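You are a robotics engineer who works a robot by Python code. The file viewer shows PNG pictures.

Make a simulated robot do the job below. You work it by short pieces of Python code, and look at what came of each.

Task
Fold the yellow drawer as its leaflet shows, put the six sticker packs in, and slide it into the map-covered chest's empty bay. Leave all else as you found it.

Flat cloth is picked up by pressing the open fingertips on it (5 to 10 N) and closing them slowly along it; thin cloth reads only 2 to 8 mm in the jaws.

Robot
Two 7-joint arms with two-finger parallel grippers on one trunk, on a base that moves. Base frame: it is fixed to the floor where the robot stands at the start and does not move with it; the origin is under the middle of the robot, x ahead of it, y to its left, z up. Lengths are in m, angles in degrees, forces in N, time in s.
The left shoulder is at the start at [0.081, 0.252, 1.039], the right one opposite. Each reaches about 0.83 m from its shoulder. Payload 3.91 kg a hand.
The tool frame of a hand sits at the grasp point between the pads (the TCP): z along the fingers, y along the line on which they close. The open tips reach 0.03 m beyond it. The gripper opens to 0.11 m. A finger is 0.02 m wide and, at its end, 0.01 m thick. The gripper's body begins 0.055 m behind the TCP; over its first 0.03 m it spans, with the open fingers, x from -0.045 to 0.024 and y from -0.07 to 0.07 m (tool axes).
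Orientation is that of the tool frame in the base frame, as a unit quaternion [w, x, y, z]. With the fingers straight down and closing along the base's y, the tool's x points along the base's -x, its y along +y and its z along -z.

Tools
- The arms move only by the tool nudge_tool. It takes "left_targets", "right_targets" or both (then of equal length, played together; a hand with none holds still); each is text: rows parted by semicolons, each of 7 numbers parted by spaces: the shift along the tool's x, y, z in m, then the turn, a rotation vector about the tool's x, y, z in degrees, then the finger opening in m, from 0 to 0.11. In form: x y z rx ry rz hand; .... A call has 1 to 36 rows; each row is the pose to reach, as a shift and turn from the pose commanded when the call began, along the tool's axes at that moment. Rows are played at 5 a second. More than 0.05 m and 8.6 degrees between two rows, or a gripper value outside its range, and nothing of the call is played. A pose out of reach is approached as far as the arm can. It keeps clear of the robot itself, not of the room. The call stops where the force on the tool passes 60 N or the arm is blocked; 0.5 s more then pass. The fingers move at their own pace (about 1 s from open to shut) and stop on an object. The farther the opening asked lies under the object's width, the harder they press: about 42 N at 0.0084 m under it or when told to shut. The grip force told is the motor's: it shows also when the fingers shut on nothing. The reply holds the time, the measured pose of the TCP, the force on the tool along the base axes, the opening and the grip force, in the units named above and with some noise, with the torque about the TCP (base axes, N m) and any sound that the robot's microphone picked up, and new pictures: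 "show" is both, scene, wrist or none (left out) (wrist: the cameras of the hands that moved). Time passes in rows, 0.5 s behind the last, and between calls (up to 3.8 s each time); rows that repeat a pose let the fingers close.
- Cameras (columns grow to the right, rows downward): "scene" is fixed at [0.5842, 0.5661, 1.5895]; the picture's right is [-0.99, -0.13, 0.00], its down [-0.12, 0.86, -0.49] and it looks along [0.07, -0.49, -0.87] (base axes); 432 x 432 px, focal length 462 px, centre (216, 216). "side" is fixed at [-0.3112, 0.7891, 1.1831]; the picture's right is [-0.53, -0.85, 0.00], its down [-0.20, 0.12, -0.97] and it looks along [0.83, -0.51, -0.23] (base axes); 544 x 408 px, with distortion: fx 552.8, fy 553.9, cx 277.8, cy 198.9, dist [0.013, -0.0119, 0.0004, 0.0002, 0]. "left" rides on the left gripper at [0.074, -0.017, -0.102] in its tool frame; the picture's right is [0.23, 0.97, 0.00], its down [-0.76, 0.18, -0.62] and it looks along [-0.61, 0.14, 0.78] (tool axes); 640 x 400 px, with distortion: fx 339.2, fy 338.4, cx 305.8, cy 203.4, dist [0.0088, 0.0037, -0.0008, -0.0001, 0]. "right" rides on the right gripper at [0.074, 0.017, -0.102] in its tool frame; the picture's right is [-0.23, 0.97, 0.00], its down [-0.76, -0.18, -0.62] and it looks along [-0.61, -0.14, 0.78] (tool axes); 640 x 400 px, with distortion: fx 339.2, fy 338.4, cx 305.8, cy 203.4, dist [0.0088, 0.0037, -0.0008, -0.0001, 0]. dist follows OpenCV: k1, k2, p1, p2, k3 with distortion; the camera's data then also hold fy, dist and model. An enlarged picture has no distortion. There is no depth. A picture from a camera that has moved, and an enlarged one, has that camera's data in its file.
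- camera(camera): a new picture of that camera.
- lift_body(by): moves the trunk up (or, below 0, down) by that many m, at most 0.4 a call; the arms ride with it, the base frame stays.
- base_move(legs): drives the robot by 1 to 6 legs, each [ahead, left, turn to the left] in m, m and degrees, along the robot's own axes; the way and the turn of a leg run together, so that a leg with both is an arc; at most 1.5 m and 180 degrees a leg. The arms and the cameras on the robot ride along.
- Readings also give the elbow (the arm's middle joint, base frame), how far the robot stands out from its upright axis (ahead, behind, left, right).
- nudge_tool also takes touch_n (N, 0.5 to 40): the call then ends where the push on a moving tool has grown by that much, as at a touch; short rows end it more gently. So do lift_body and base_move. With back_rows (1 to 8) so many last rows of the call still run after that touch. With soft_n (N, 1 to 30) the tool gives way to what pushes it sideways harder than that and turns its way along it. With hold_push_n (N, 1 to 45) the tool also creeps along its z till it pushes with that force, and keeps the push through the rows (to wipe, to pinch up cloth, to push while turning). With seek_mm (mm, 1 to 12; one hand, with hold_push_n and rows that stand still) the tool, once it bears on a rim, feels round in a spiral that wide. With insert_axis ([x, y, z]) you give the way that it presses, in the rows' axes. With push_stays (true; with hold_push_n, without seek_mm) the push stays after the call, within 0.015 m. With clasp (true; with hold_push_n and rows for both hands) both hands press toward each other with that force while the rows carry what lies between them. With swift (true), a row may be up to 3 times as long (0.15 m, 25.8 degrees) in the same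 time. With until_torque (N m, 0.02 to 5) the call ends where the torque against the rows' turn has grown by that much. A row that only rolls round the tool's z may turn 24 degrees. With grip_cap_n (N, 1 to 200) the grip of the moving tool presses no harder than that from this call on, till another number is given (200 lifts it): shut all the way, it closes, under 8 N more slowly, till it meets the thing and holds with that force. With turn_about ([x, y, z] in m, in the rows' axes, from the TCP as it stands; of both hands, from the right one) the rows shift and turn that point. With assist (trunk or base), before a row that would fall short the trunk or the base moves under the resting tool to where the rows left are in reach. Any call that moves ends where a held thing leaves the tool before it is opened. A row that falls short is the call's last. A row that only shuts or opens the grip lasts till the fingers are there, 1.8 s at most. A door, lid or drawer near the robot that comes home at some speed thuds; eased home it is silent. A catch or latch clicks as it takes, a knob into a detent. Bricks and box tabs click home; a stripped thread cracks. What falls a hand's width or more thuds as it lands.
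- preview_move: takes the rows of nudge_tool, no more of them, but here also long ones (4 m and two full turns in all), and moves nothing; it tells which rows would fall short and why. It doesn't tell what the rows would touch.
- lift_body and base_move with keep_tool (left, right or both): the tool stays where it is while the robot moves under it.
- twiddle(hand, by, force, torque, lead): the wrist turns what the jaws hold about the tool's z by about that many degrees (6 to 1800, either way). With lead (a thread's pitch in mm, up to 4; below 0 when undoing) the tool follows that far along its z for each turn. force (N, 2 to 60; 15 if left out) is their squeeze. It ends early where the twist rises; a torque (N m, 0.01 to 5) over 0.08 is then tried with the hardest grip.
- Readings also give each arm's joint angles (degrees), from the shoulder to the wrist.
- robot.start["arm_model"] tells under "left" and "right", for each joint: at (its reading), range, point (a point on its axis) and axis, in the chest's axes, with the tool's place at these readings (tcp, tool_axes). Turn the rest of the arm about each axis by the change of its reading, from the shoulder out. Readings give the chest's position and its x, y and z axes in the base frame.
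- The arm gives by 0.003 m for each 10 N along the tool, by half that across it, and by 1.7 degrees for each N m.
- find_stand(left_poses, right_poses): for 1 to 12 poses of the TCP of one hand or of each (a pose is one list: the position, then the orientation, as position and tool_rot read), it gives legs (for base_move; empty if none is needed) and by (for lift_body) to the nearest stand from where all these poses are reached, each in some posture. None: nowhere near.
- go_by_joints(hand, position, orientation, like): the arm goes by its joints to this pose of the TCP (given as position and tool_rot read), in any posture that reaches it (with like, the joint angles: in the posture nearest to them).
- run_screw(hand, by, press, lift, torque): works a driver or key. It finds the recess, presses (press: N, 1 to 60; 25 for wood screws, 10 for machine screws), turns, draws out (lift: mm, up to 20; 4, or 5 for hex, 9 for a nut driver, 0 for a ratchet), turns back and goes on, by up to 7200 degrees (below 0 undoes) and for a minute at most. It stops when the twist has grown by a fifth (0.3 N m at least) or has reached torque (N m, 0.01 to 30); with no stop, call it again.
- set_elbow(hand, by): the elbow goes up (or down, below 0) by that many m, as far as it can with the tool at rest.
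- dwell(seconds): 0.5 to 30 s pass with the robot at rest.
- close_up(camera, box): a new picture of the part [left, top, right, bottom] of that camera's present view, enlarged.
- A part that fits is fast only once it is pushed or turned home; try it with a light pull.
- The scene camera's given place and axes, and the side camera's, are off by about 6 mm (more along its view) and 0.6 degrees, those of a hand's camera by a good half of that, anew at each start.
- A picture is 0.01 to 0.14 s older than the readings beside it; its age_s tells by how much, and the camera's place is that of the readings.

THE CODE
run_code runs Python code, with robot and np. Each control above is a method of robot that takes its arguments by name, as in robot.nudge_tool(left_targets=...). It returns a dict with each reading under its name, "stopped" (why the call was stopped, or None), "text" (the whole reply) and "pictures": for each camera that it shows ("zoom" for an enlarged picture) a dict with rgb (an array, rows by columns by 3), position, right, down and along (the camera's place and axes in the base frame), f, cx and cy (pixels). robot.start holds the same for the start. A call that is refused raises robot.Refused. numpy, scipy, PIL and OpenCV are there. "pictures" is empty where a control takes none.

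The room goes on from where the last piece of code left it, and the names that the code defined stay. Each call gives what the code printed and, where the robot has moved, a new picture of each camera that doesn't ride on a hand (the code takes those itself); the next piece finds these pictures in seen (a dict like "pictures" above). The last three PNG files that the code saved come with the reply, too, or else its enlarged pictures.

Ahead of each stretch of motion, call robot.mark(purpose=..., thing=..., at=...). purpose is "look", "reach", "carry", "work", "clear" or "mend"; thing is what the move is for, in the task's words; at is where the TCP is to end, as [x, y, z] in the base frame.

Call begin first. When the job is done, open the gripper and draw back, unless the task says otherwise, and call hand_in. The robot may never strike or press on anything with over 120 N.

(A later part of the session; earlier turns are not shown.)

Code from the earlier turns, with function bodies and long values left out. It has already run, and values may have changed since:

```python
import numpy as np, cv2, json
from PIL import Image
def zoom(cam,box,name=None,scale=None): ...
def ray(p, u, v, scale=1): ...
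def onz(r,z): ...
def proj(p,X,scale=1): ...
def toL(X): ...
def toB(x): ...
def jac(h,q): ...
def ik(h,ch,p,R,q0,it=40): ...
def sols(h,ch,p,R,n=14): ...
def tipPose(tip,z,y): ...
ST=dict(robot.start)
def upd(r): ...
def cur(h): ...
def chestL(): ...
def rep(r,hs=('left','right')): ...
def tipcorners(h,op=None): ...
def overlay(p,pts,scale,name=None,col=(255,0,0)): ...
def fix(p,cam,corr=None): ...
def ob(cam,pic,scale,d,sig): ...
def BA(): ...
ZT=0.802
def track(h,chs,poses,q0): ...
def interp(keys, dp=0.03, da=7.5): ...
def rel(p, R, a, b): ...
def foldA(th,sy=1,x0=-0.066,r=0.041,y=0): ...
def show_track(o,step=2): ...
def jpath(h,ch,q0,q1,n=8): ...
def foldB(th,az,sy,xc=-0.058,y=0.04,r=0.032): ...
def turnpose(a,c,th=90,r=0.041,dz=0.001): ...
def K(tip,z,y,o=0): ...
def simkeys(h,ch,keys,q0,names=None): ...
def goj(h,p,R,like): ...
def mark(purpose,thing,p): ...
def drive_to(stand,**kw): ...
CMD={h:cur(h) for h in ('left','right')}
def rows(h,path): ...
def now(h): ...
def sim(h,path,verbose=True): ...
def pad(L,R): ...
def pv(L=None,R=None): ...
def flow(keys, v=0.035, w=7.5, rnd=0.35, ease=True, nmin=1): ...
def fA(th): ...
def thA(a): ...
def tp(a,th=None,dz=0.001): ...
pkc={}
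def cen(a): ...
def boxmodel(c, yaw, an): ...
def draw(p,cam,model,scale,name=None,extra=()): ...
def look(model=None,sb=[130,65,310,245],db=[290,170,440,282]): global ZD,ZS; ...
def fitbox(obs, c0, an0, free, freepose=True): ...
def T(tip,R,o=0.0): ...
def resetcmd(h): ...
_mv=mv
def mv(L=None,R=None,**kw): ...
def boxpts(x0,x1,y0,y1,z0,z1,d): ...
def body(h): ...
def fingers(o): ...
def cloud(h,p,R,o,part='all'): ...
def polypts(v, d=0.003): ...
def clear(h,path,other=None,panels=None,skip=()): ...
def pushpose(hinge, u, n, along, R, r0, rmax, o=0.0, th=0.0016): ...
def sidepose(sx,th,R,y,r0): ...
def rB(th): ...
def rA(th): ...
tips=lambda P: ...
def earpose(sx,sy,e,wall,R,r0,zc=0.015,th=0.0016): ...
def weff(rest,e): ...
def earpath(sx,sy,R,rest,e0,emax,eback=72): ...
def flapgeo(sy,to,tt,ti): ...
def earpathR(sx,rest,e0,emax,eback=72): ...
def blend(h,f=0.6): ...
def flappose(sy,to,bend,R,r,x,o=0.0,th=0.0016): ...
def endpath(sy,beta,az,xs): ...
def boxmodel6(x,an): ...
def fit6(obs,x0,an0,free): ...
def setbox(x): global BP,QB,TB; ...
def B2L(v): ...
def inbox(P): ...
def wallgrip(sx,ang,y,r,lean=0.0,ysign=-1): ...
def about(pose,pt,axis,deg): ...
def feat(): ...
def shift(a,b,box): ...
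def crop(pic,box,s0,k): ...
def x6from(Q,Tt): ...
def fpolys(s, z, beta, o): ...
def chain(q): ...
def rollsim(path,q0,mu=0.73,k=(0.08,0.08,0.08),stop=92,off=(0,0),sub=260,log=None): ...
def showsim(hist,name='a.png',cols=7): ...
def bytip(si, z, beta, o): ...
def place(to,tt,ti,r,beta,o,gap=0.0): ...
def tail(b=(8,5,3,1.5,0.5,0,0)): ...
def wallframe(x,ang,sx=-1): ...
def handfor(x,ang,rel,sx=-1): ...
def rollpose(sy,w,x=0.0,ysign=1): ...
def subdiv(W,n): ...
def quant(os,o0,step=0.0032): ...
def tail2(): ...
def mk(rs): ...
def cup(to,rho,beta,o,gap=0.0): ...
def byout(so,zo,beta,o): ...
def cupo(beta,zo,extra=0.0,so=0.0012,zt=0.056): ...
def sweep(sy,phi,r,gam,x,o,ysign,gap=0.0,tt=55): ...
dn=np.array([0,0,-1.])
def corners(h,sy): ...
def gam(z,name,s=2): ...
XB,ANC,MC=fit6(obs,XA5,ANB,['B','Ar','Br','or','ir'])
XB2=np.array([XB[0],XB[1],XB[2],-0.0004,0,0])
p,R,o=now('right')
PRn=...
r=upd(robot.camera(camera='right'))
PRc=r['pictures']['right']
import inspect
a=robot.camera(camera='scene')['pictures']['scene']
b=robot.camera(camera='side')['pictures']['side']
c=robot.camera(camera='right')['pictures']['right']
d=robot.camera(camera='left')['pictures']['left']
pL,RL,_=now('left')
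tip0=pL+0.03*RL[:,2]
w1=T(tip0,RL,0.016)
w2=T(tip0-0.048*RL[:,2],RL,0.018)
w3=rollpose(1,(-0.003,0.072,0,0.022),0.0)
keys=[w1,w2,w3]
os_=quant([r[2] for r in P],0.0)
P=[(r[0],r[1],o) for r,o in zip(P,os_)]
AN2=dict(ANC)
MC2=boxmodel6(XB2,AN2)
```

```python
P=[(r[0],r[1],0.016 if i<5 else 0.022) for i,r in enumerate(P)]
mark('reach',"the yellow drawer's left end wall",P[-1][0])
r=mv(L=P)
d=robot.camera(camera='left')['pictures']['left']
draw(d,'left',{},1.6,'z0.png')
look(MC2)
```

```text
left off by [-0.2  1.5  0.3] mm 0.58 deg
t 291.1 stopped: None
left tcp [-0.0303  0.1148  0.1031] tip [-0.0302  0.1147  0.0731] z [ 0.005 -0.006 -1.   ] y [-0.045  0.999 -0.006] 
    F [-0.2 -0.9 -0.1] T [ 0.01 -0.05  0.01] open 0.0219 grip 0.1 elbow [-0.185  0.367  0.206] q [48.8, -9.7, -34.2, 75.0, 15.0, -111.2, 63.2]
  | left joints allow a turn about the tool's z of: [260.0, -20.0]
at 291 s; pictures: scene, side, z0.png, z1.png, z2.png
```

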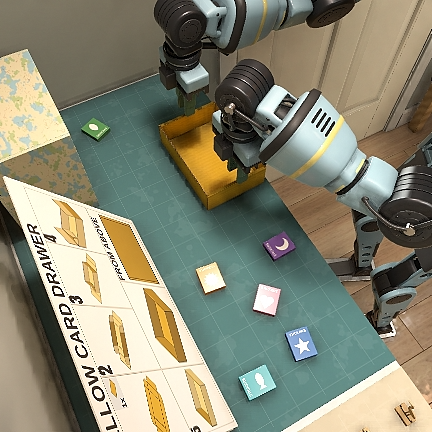

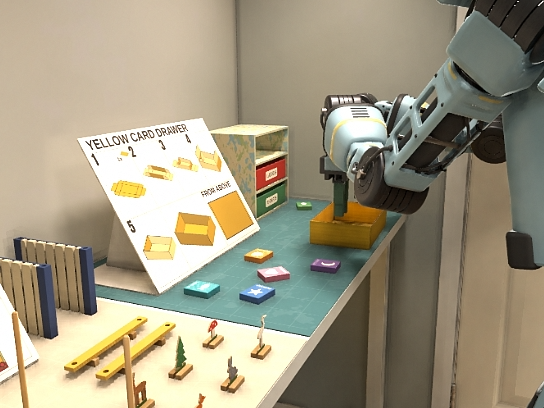

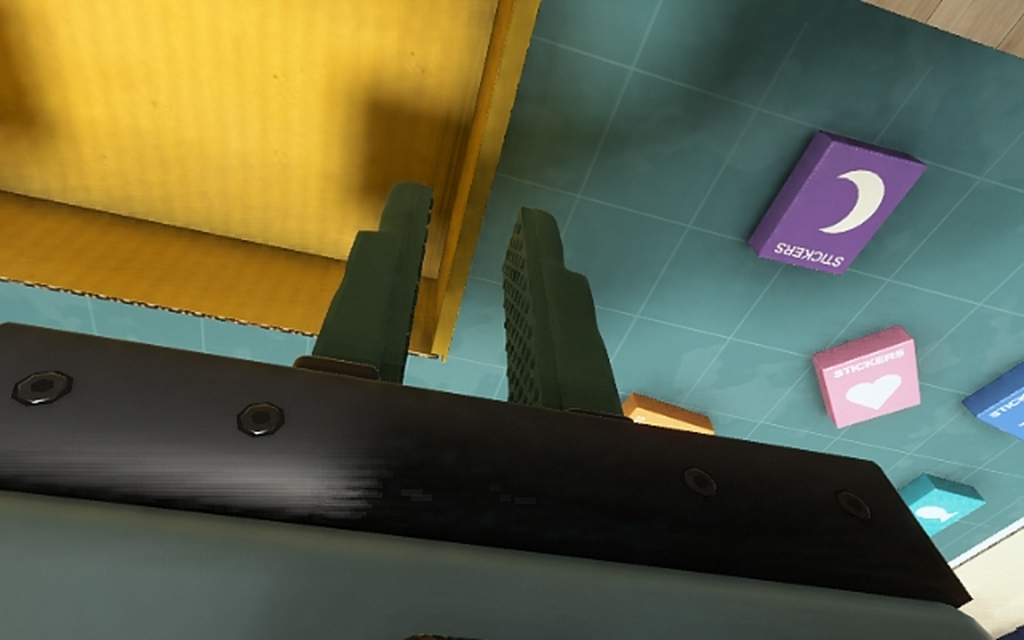

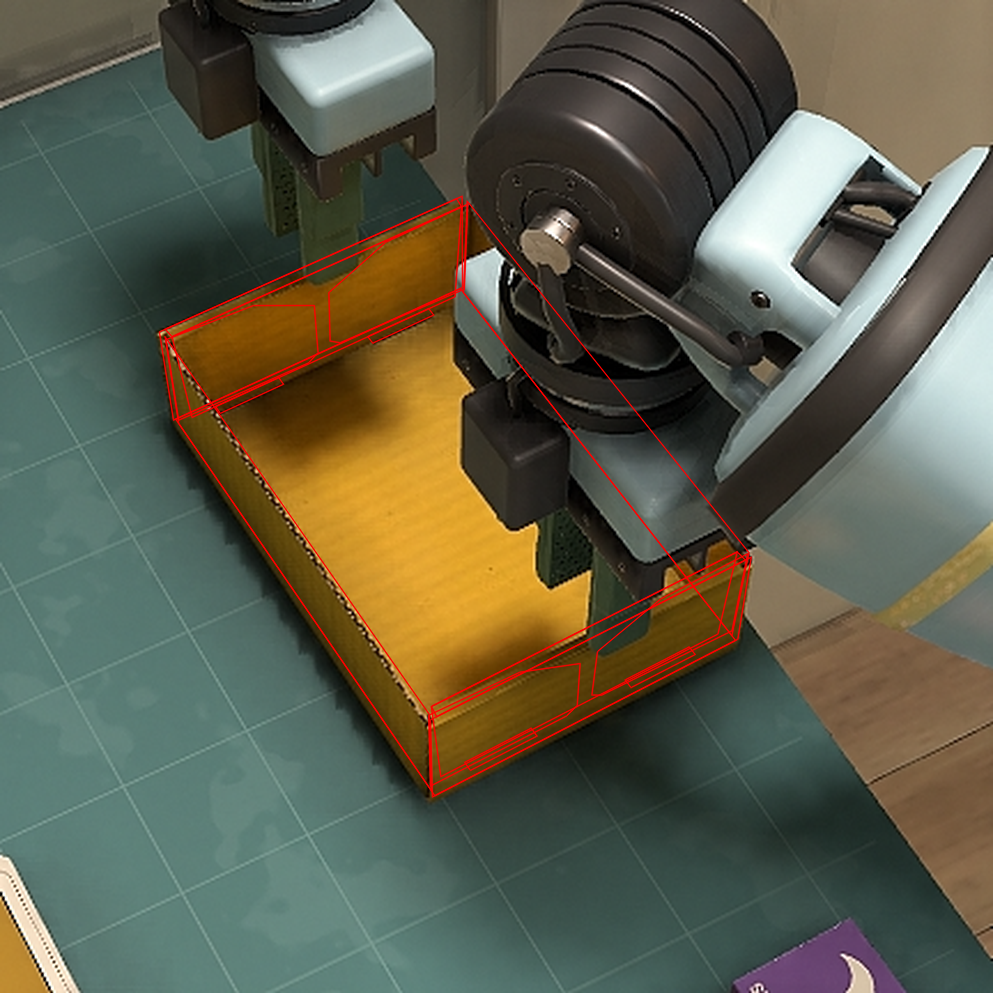

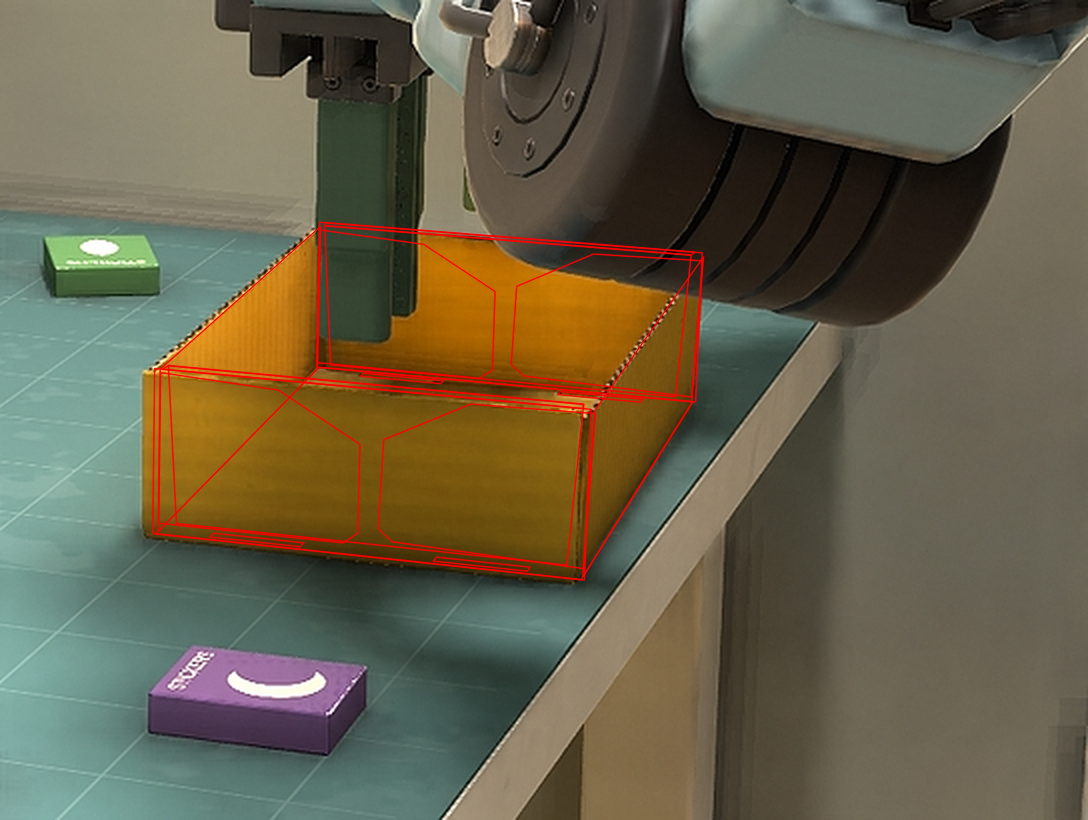

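```python
z=zoom('left',[215,0,395,240]); gam(z,'z0.png',1.6)
draw(z,'left',{k:v for k,v in MC2.items()},1.6,'z1.png')
z2=zoom('left',[275,0,355,100]); gam(z2,'z2.png',2.0); print(z['rgb'].shape,z2['rgb'].shape)
```

```text
(397, 640, 3) (397, 640, 3)
at 291 s; pictures: z0.png, z1.png, z2.png
```

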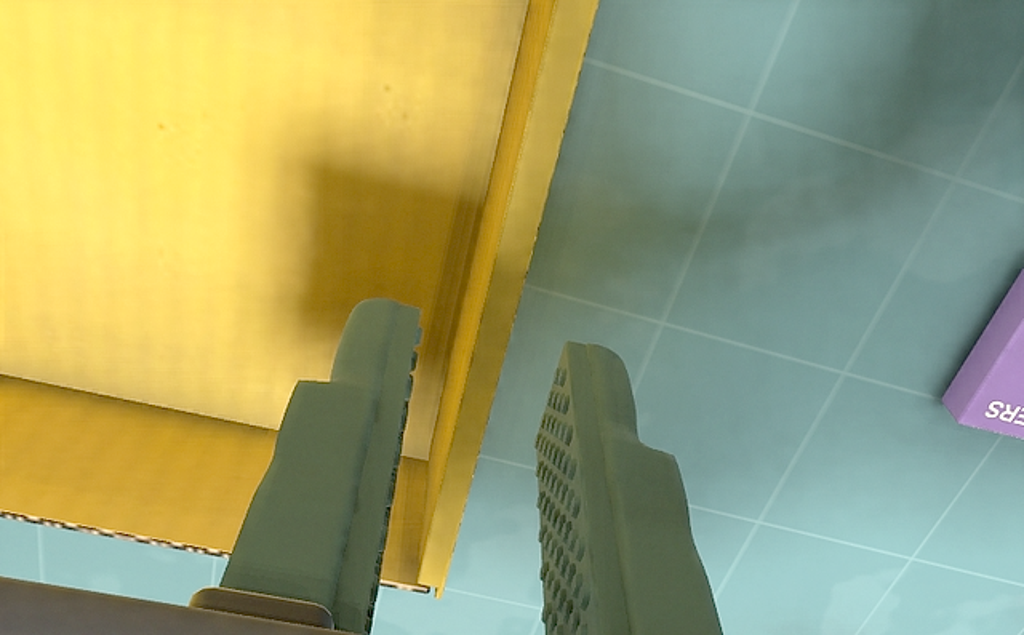

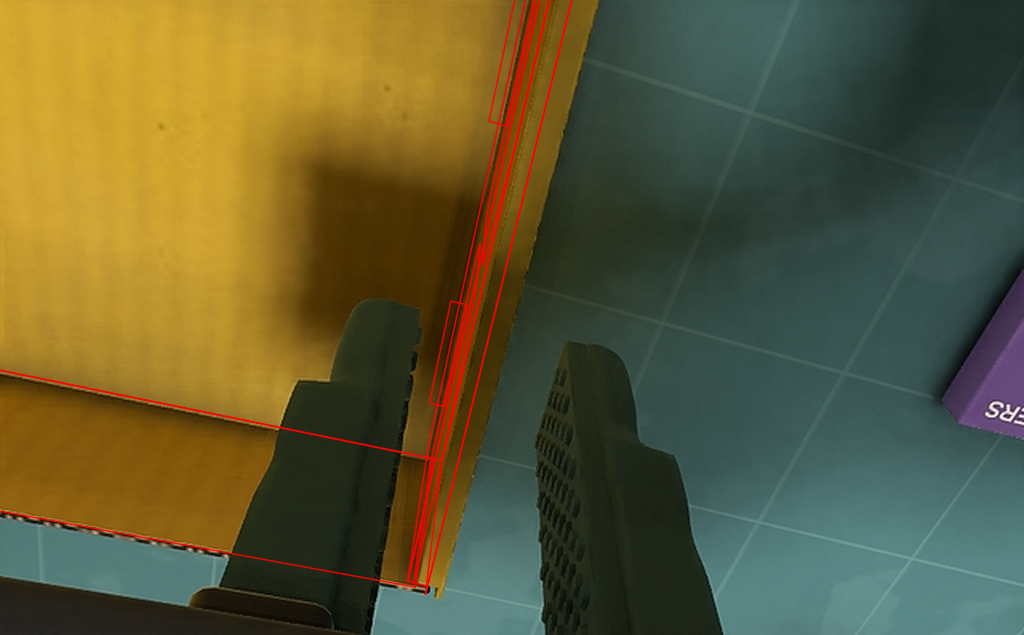

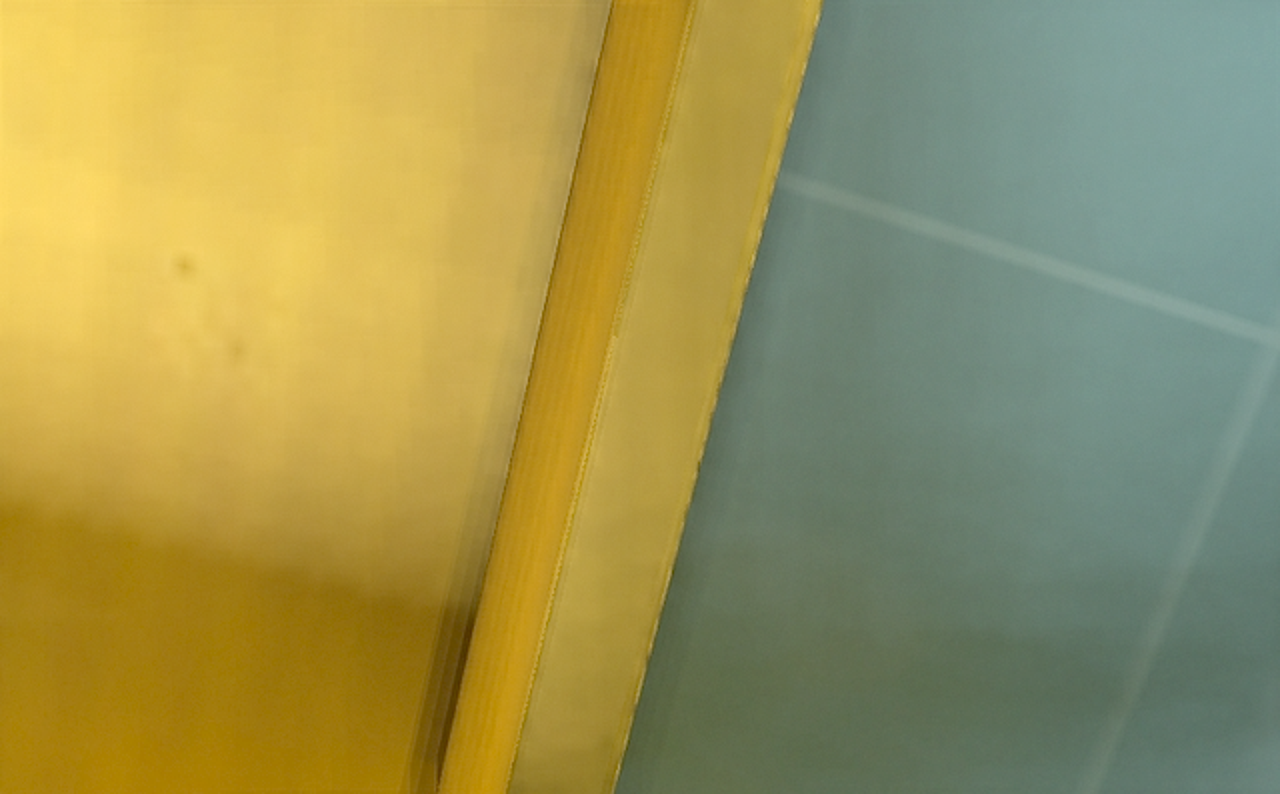

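```python
q=fix(z,'left')
for nm,(u,v),zz in [('in',(555,0),0.055),('out',(598,0),0.055),('in',(438,500),0.055),('out',(464,500),0.055),('floor',(529,0),0.0013),('floor',(429,458),0.0013),('Acorner',(429,590),0.053),('Afloor',(0,375),0.0013),('Afloor',(278,430),0.0013)]:
    P_=toL(onz(ray(q,u,v,1.6),ZT+zz)); print(nm,P_.round(4),inbox(P_).round(4))
print('hand',inbox(cur('left')[0]),inbox(CMD['left'][0]))
```

```text
in [-0.0817  0.1121  0.055 ] [-0.0515  0.0982  0.0554]
out [-0.0833  0.118   0.055 ] [-0.053   0.1041  0.0554]
in [0.0089 0.1157 0.055 ] [0.0392 0.0984 0.0554]
out [0.0075 0.1208 0.055 ] [0.0379 0.1035 0.0554]
floor [-0.0738  0.111   0.0013] [-0.0437  0.0968  0.0017]
floor [0.0354 0.1155 0.0013] [0.0656 0.0971 0.0017]
Acorner [0.0353 0.1196 0.053 ] [0.0656 0.1012 0.0534]
Afloor [0.0409 0.0064 0.0013] [ 0.0669 -0.012   0.0017]
Afloor [0.0378 0.0755 0.0013] [0.0665 0.0571 0.0017]
hand [-0.0001  0.099   0.1035] [0.     0.0975 0.1032]
at 291 s; pictures: none, as the robot has not moved
```

```python
k1=rollpose(1,(-0.001,0.060,0,0.022),0.0); k2=rollpose(1,(-0.001,0.012,0,0.022),0.0)
P=flow([now('left'),k1,k2],v=0.02)
P=[(p,R,0.022) for p,R,o in P]+[(k2[0],k2[1],0.0)]
mark('work',"the yellow drawer's left end wall",k2[0])
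r=mv(L=P,grip_cap_n=14)
z=zoom('left',[195,0,415,240]); gam(z,'z0.png',1.8)
ZD=zoom('side',[290,170,440,282],'z2.png',2)
```

```text
left off by [ 1.1 -0.8  0.3] mm 0.58 deg
t 293.6 stopped: None
left tcp [-0.0292  0.1146  0.0431] tip [-0.0291  0.1144  0.0131] z [ 0.002 -0.007 -1.   ] y [-0.045  0.999 -0.007] 
    F [-0.6  0.8  1.4] T [0.05 0.02 0.01] open 0.0062 grip 9.5 elbow [-0.192  0.375  0.196] q [46.1, -9.4, -35.2, 68.1, 13.6, -101.9, 61.7]
  | left joints allow a turn about the tool's z of: [260.0, -30.0]
at 294 s; pictures: scene, side, z0.png, z2.png
```

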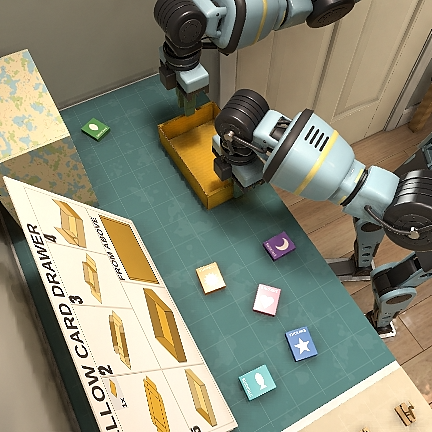

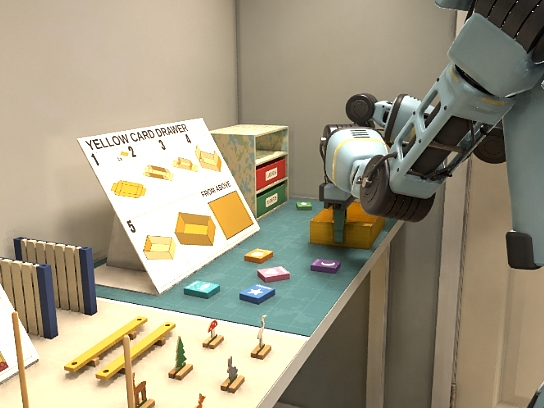

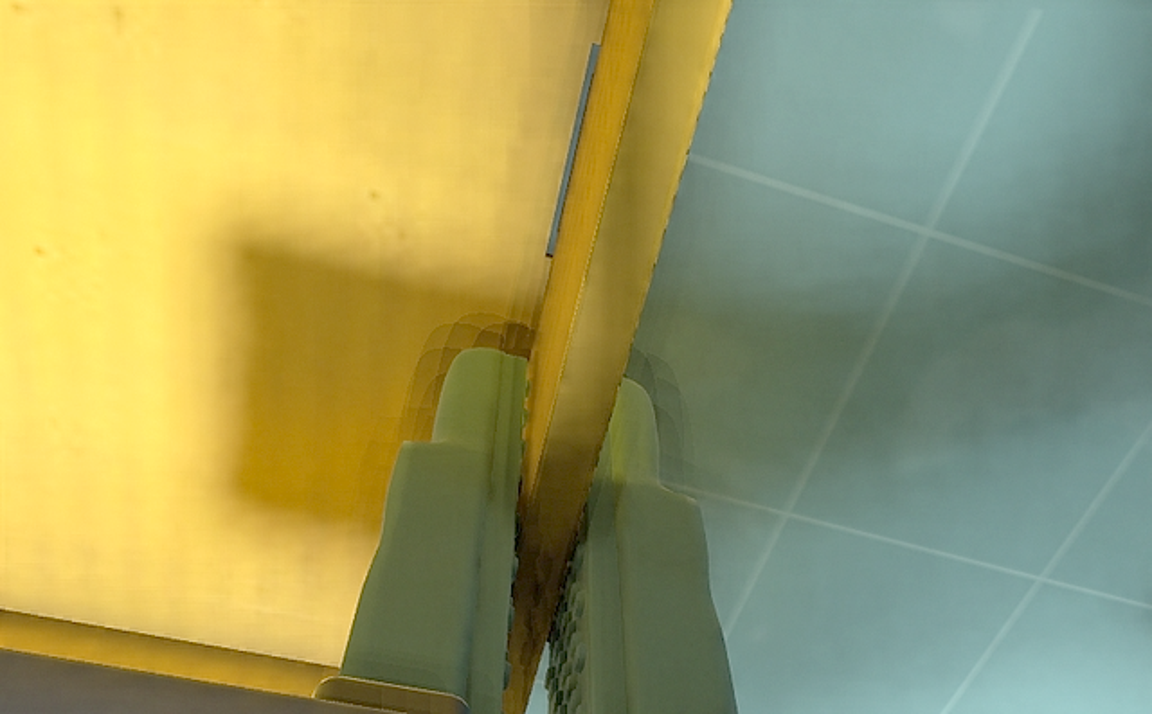

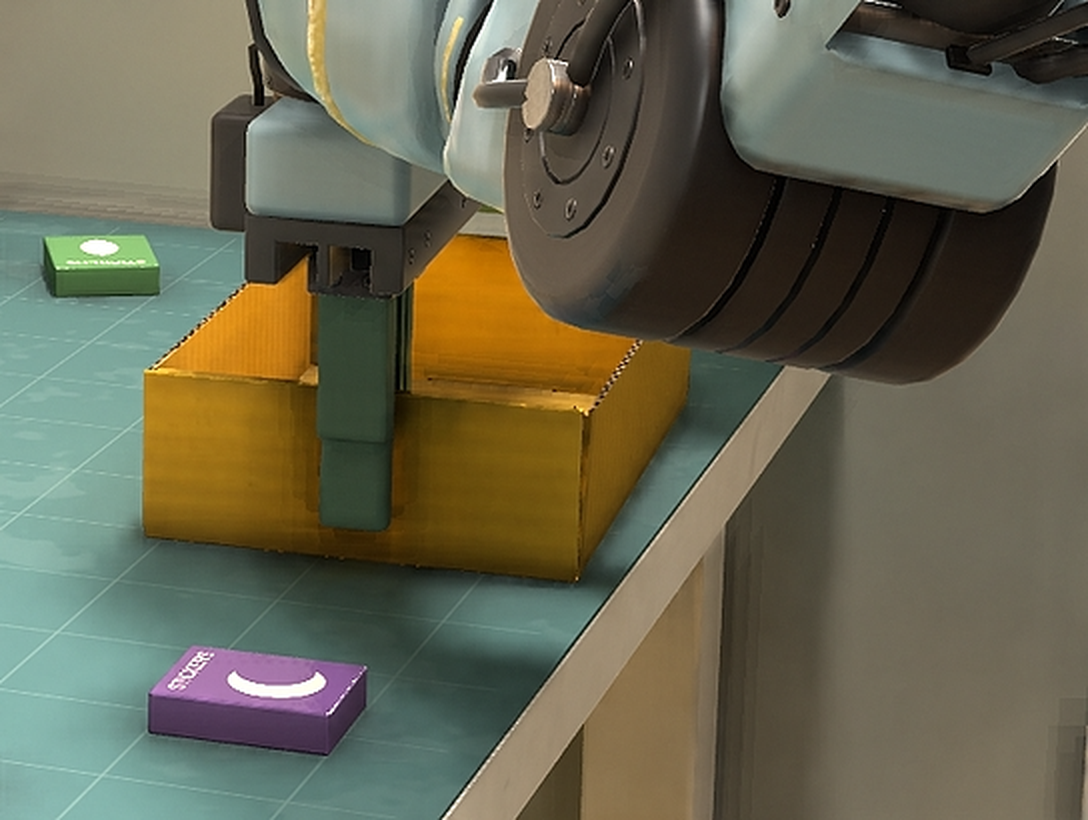

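```python
rowsL=[rollpose(1,(-0.001,zz,0,0.0),0.0) for zz in (0.010,0.008,0.006,0.004,0.003,0.003,0.003)]
mark('work',"the yellow drawer's left tabs",rowsL[-1][0])
r=mv(L=rowsL); CMD['left']=rowsL[-1][:2]
z=zoom('left',[195,0,415,240]); gam(z,'z0.png',1.8)
ZD=zoom('side',[290,170,440,282],'z2.png',2)
```

```text
(cmd reset to measured)
left off by [ 1.1 -0.9  9.2] mm 0.65 deg
t 295.1 stopped: None
left tcp [-0.0291  0.1145  0.043 ] tip [-0.029   0.1142  0.013 ] z [ 0.003 -0.009 -1.   ] y [-0.043  0.999 -0.01 ] 
    F [ 1.1  3.7 19.5] T [0.15 0.1  0.  ] open 0.0061 grip 14.3 elbow [-0.192  0.375  0.196] q [46.1, -9.5, -35.2, 67.7, 13.5, -101.6, 61.6]
  | left joints allow a turn about the tool's z of: [260.0, -30.0]
at 295 s; pictures: scene, side, z0.png, z2.png
```

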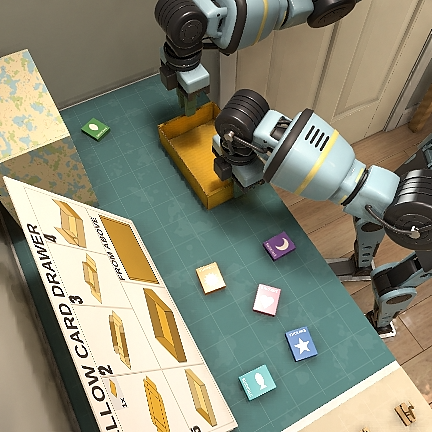

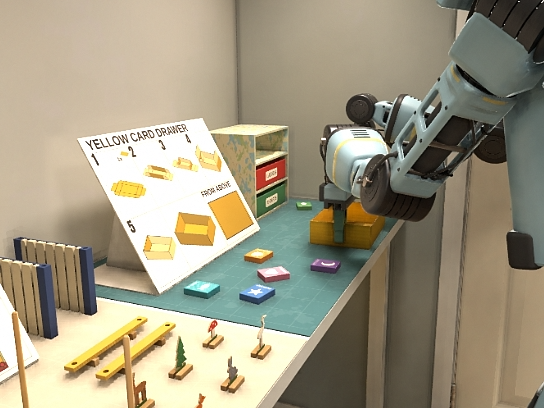

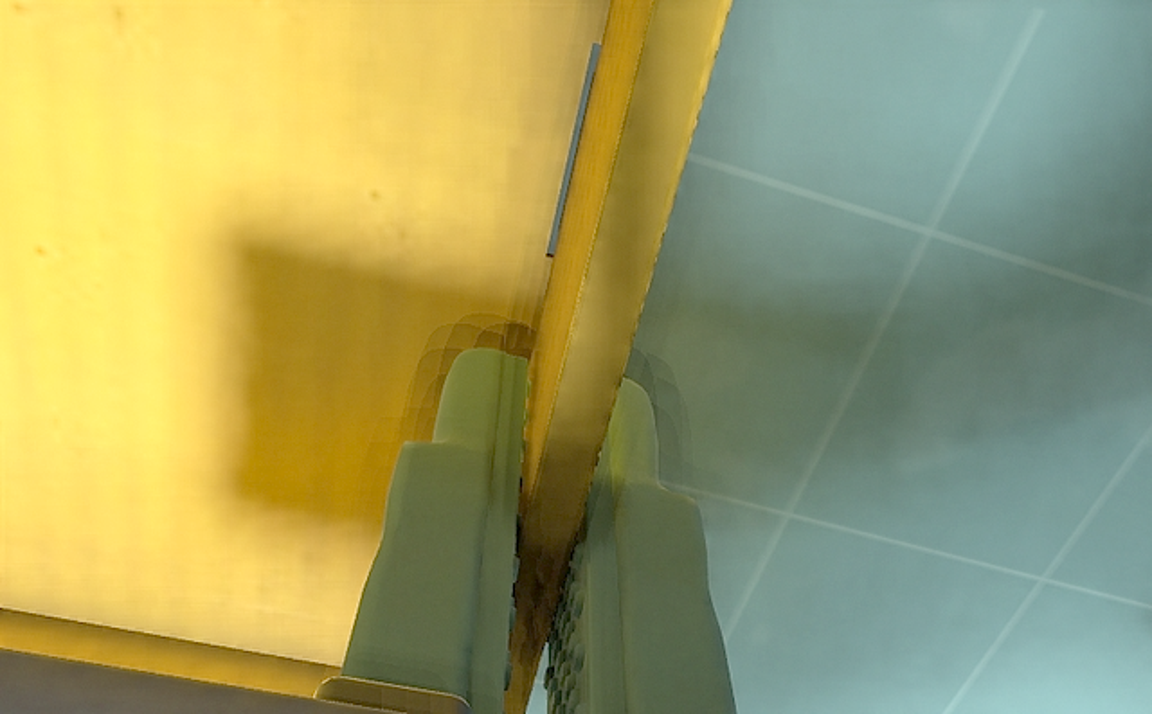

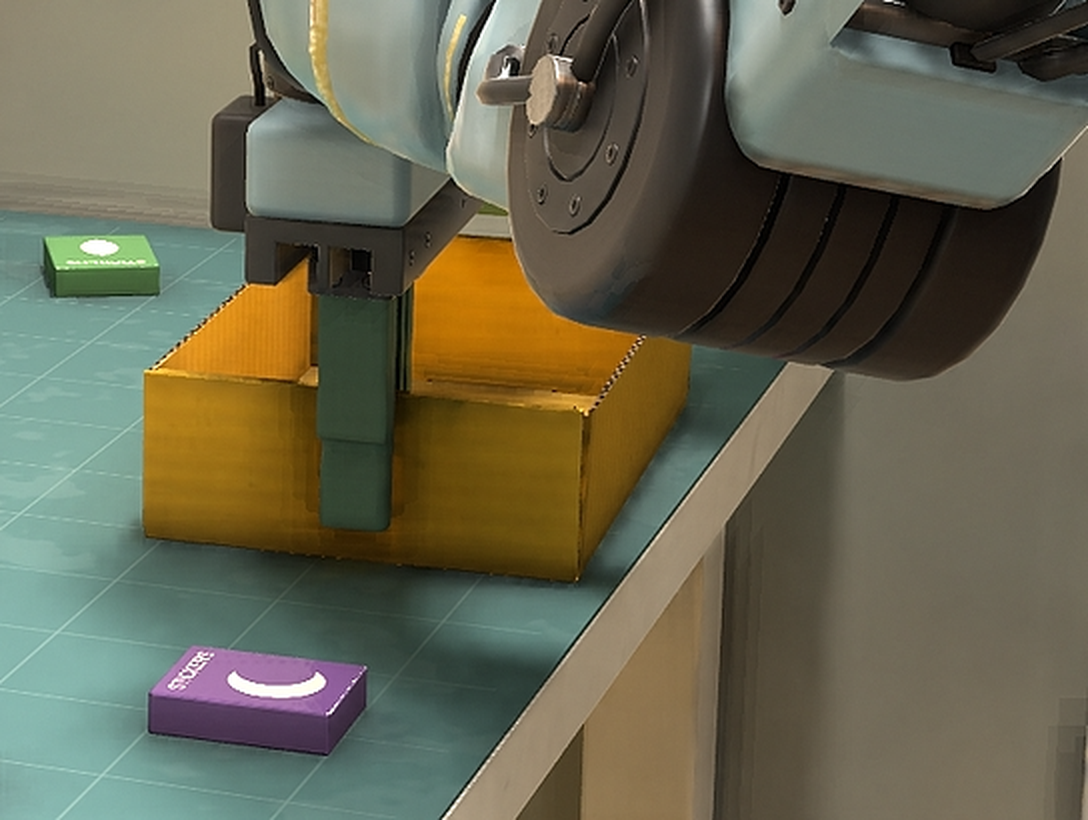

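```python
print(r['text'])
rr=robot.close_up(camera='left',box=[270,5,377,72]); print(rr['text'])
gam(rr['pictures']['zoom'],'z0.png',1.8)
rr=robot.close_up(camera='left',box=[270,45,377,112]); gam(rr['pictures']['zoom'],'z1.png',1.8)
rr=robot.close_up(camera='right',box=[250,0,357,67]); gam(rr['pictures']['zoom'],'z2.png',1.8)
```

```text
time: 295.1
left_position: [0.6085, 0.0752, 0.845]
left_tool_rot: [0.003, -0.333, 0.943, -0.004]
left_contact_force: [-1.3, 3.6, 19.5]
left_mean force: [-1.69, 3.18, 18.85]
left_ft_torque: [0.06, 0.17, 0.0]
left_opening: 0.0061
left_grasp_force: 14.3
left_joint angles: [46.1, -9.5, -35.2, 67.7, 13.5, -101.6, 61.6]
left_elbow: [0.3231, 0.1885, 0.9977]
right_position: [0.7291, -0.0792, 0.8982]
right_tool_rot: [0.0, -0.331, 0.944, 0.001]
right_contact_force: [-0.3, -0.6, -0.3]
right_mean force: [0.01, -0.17, -0.33]
right_ft_torque: [0.0, 0.01, 0.03]
right_opening: 0.0182
right_grasp_force: 0.1
right_joint angles: [56.1, 8.8, -29.2, 66.8, 27.3, -104.6, -0.9]
right_elbow: [0.4791, -0.2541, 1.0344]
left joints allow a turn about the tool's z of: [260.0, -30.0]
trunk travel left (down, up): [-0.501, 0.014]
robot x, y, heading: [0.149, -0.0416, 14.3]
stands out: [0.602, 0.28, 0.316, 0.361]
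chest position: [0.1425, -0.0432, 1.2516]
chest axes: [[0.953, 0.2436, -0.1799], [-0.2477, 0.9688, -0.0003], [0.1742, 0.0449, 0.9837]]
5.96 times; it has an f, cx and cy of its own
at 295 s; pictures: z0.png, z1.png, z2.png
```

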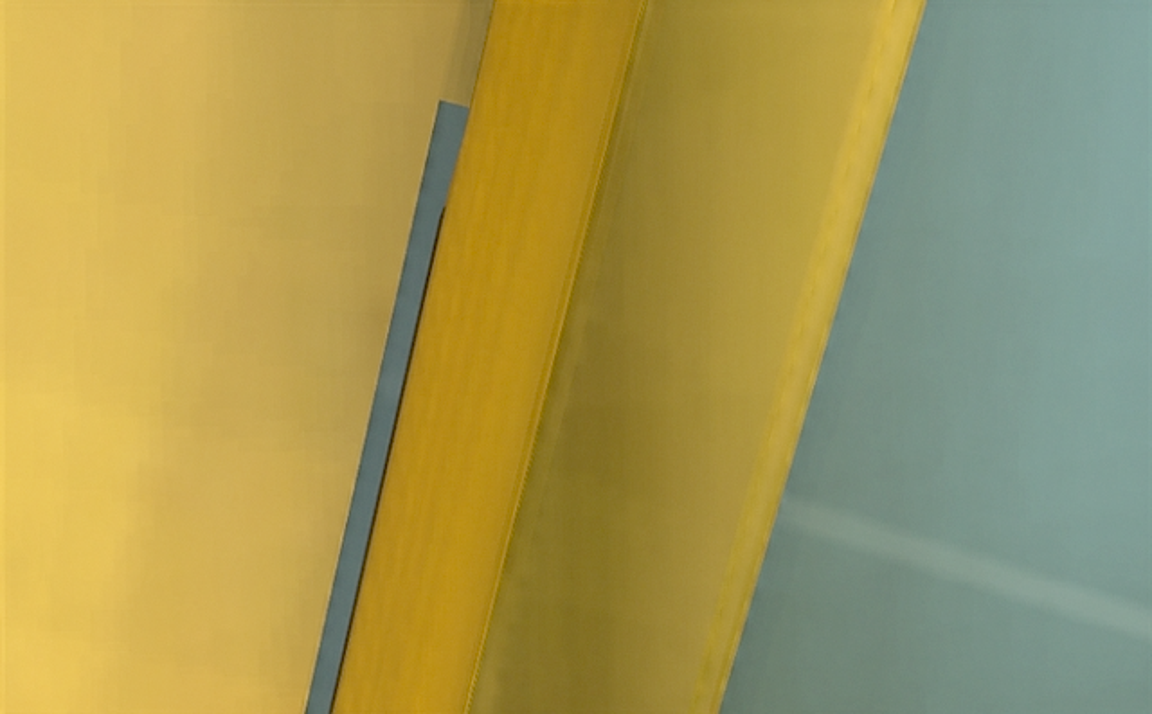

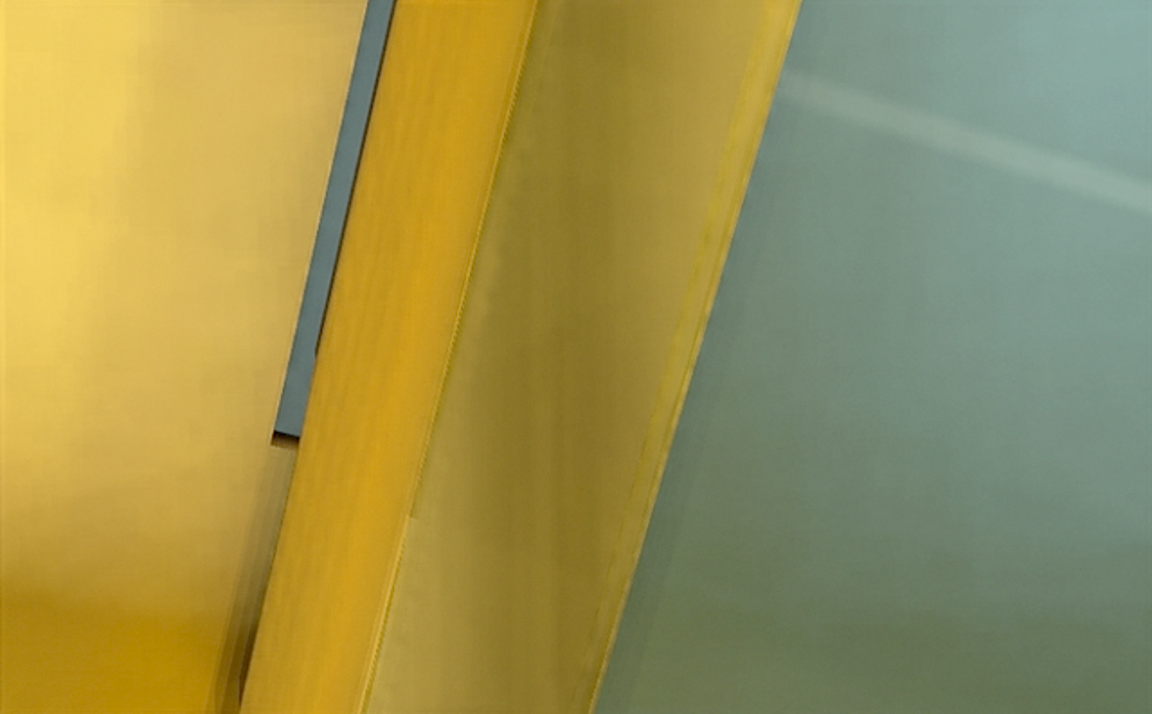

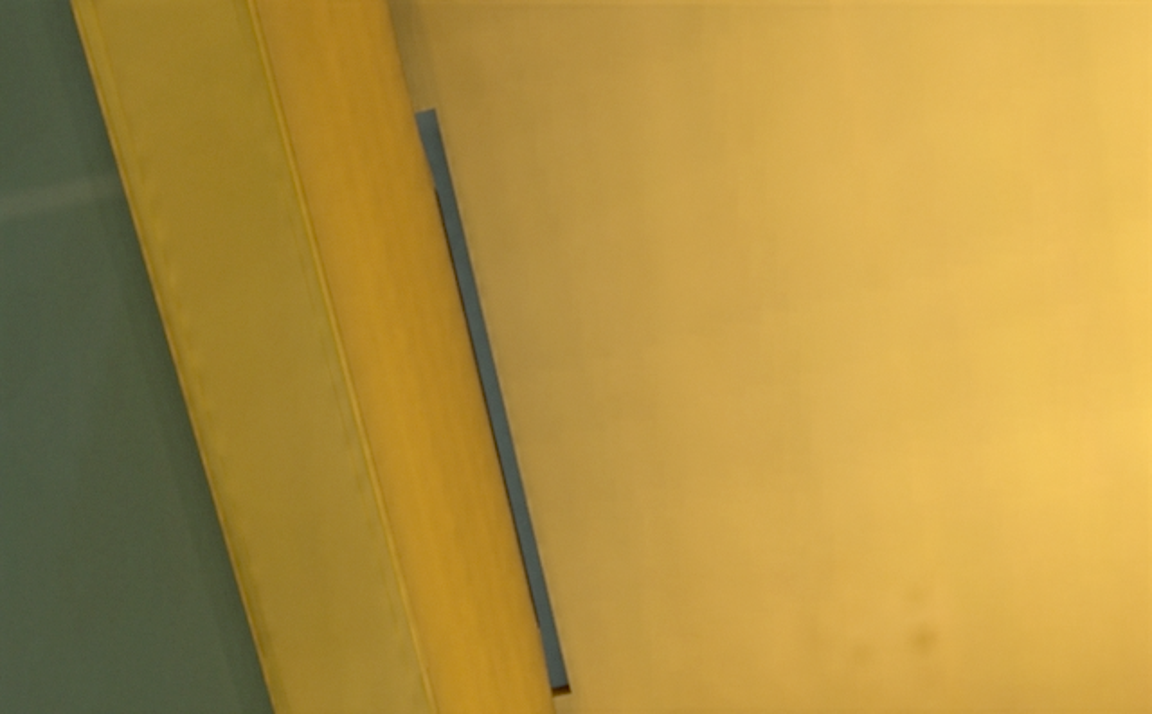

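```python
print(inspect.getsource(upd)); print(rep.__code__.co_filename, mv.__code__.co_filename, _mv.__code__.co_filename, rollpose.__code__.co_filename)
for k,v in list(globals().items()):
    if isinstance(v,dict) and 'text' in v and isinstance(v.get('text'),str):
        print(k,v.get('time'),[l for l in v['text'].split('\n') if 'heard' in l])
print({k:v for k,v in ST.items() if 'hear' in k})
c=robot.camera(camera='right')['pictures']['right']; q=fix(c,'right')
print(proj(q,toB(B2L(np.array([[0.04,0.097,0.0016],[-0.04,0.097,0.0016],[0.0,0.097,0.05]]))),1))
Image.fromarray(c['rgb']).resize((1280,800),Image.LANCZOS).save('z0.png')
```

```text
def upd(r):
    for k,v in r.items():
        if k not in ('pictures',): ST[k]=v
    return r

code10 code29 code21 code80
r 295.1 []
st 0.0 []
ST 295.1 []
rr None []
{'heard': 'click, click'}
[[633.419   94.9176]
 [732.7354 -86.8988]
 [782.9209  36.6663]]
at 295 s; pictures: z0.png
```

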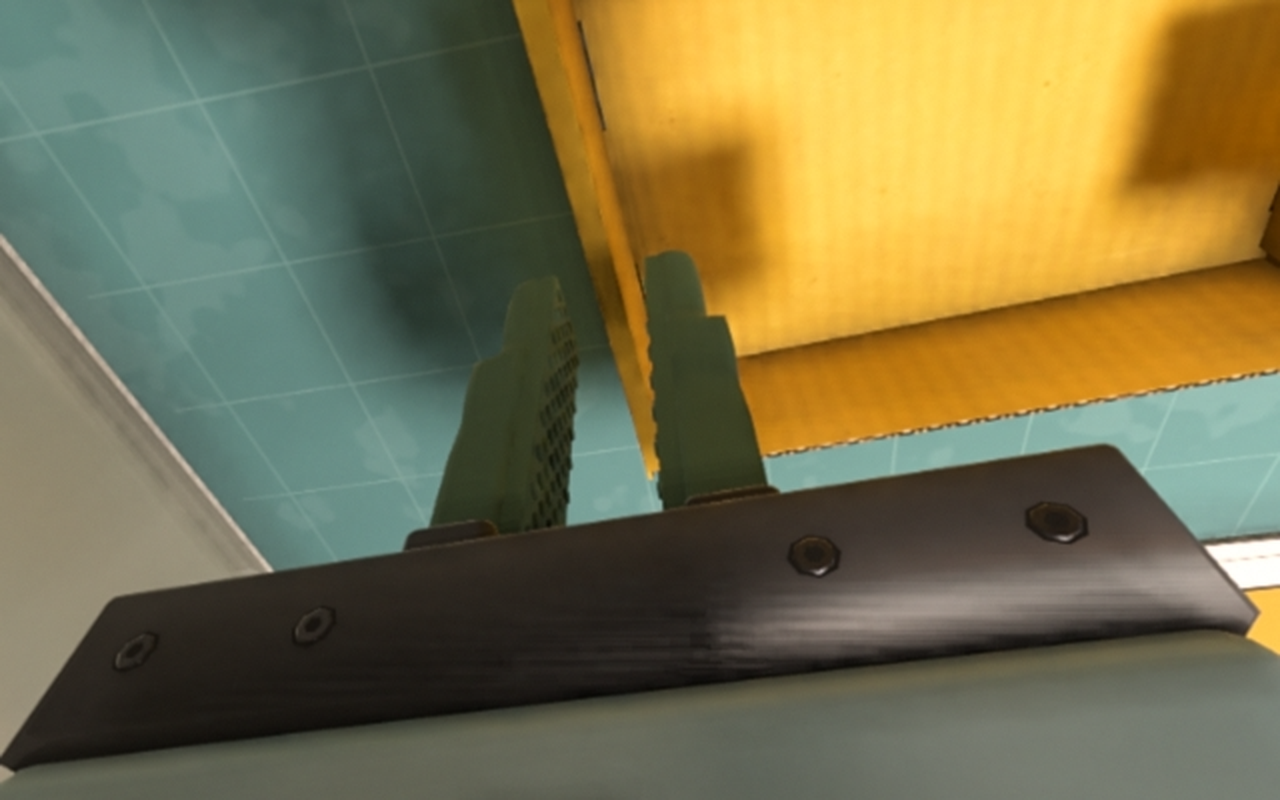

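```python
za=zoom('right',[533,80,640,147]); gam(za,'z0.png',1.8)
d=robot.camera(camera='left')['pictures']['left']; Image.fromarray(d['rgb']).resize((1280,800),Image.LANCZOS).save('z1.png')
zb=zoom('side',[335,196,395,241]); gam(zb,'z2.png',2.2)
```

```text
at 295 s; pictures: z0.png, z1.png, z2.png
```

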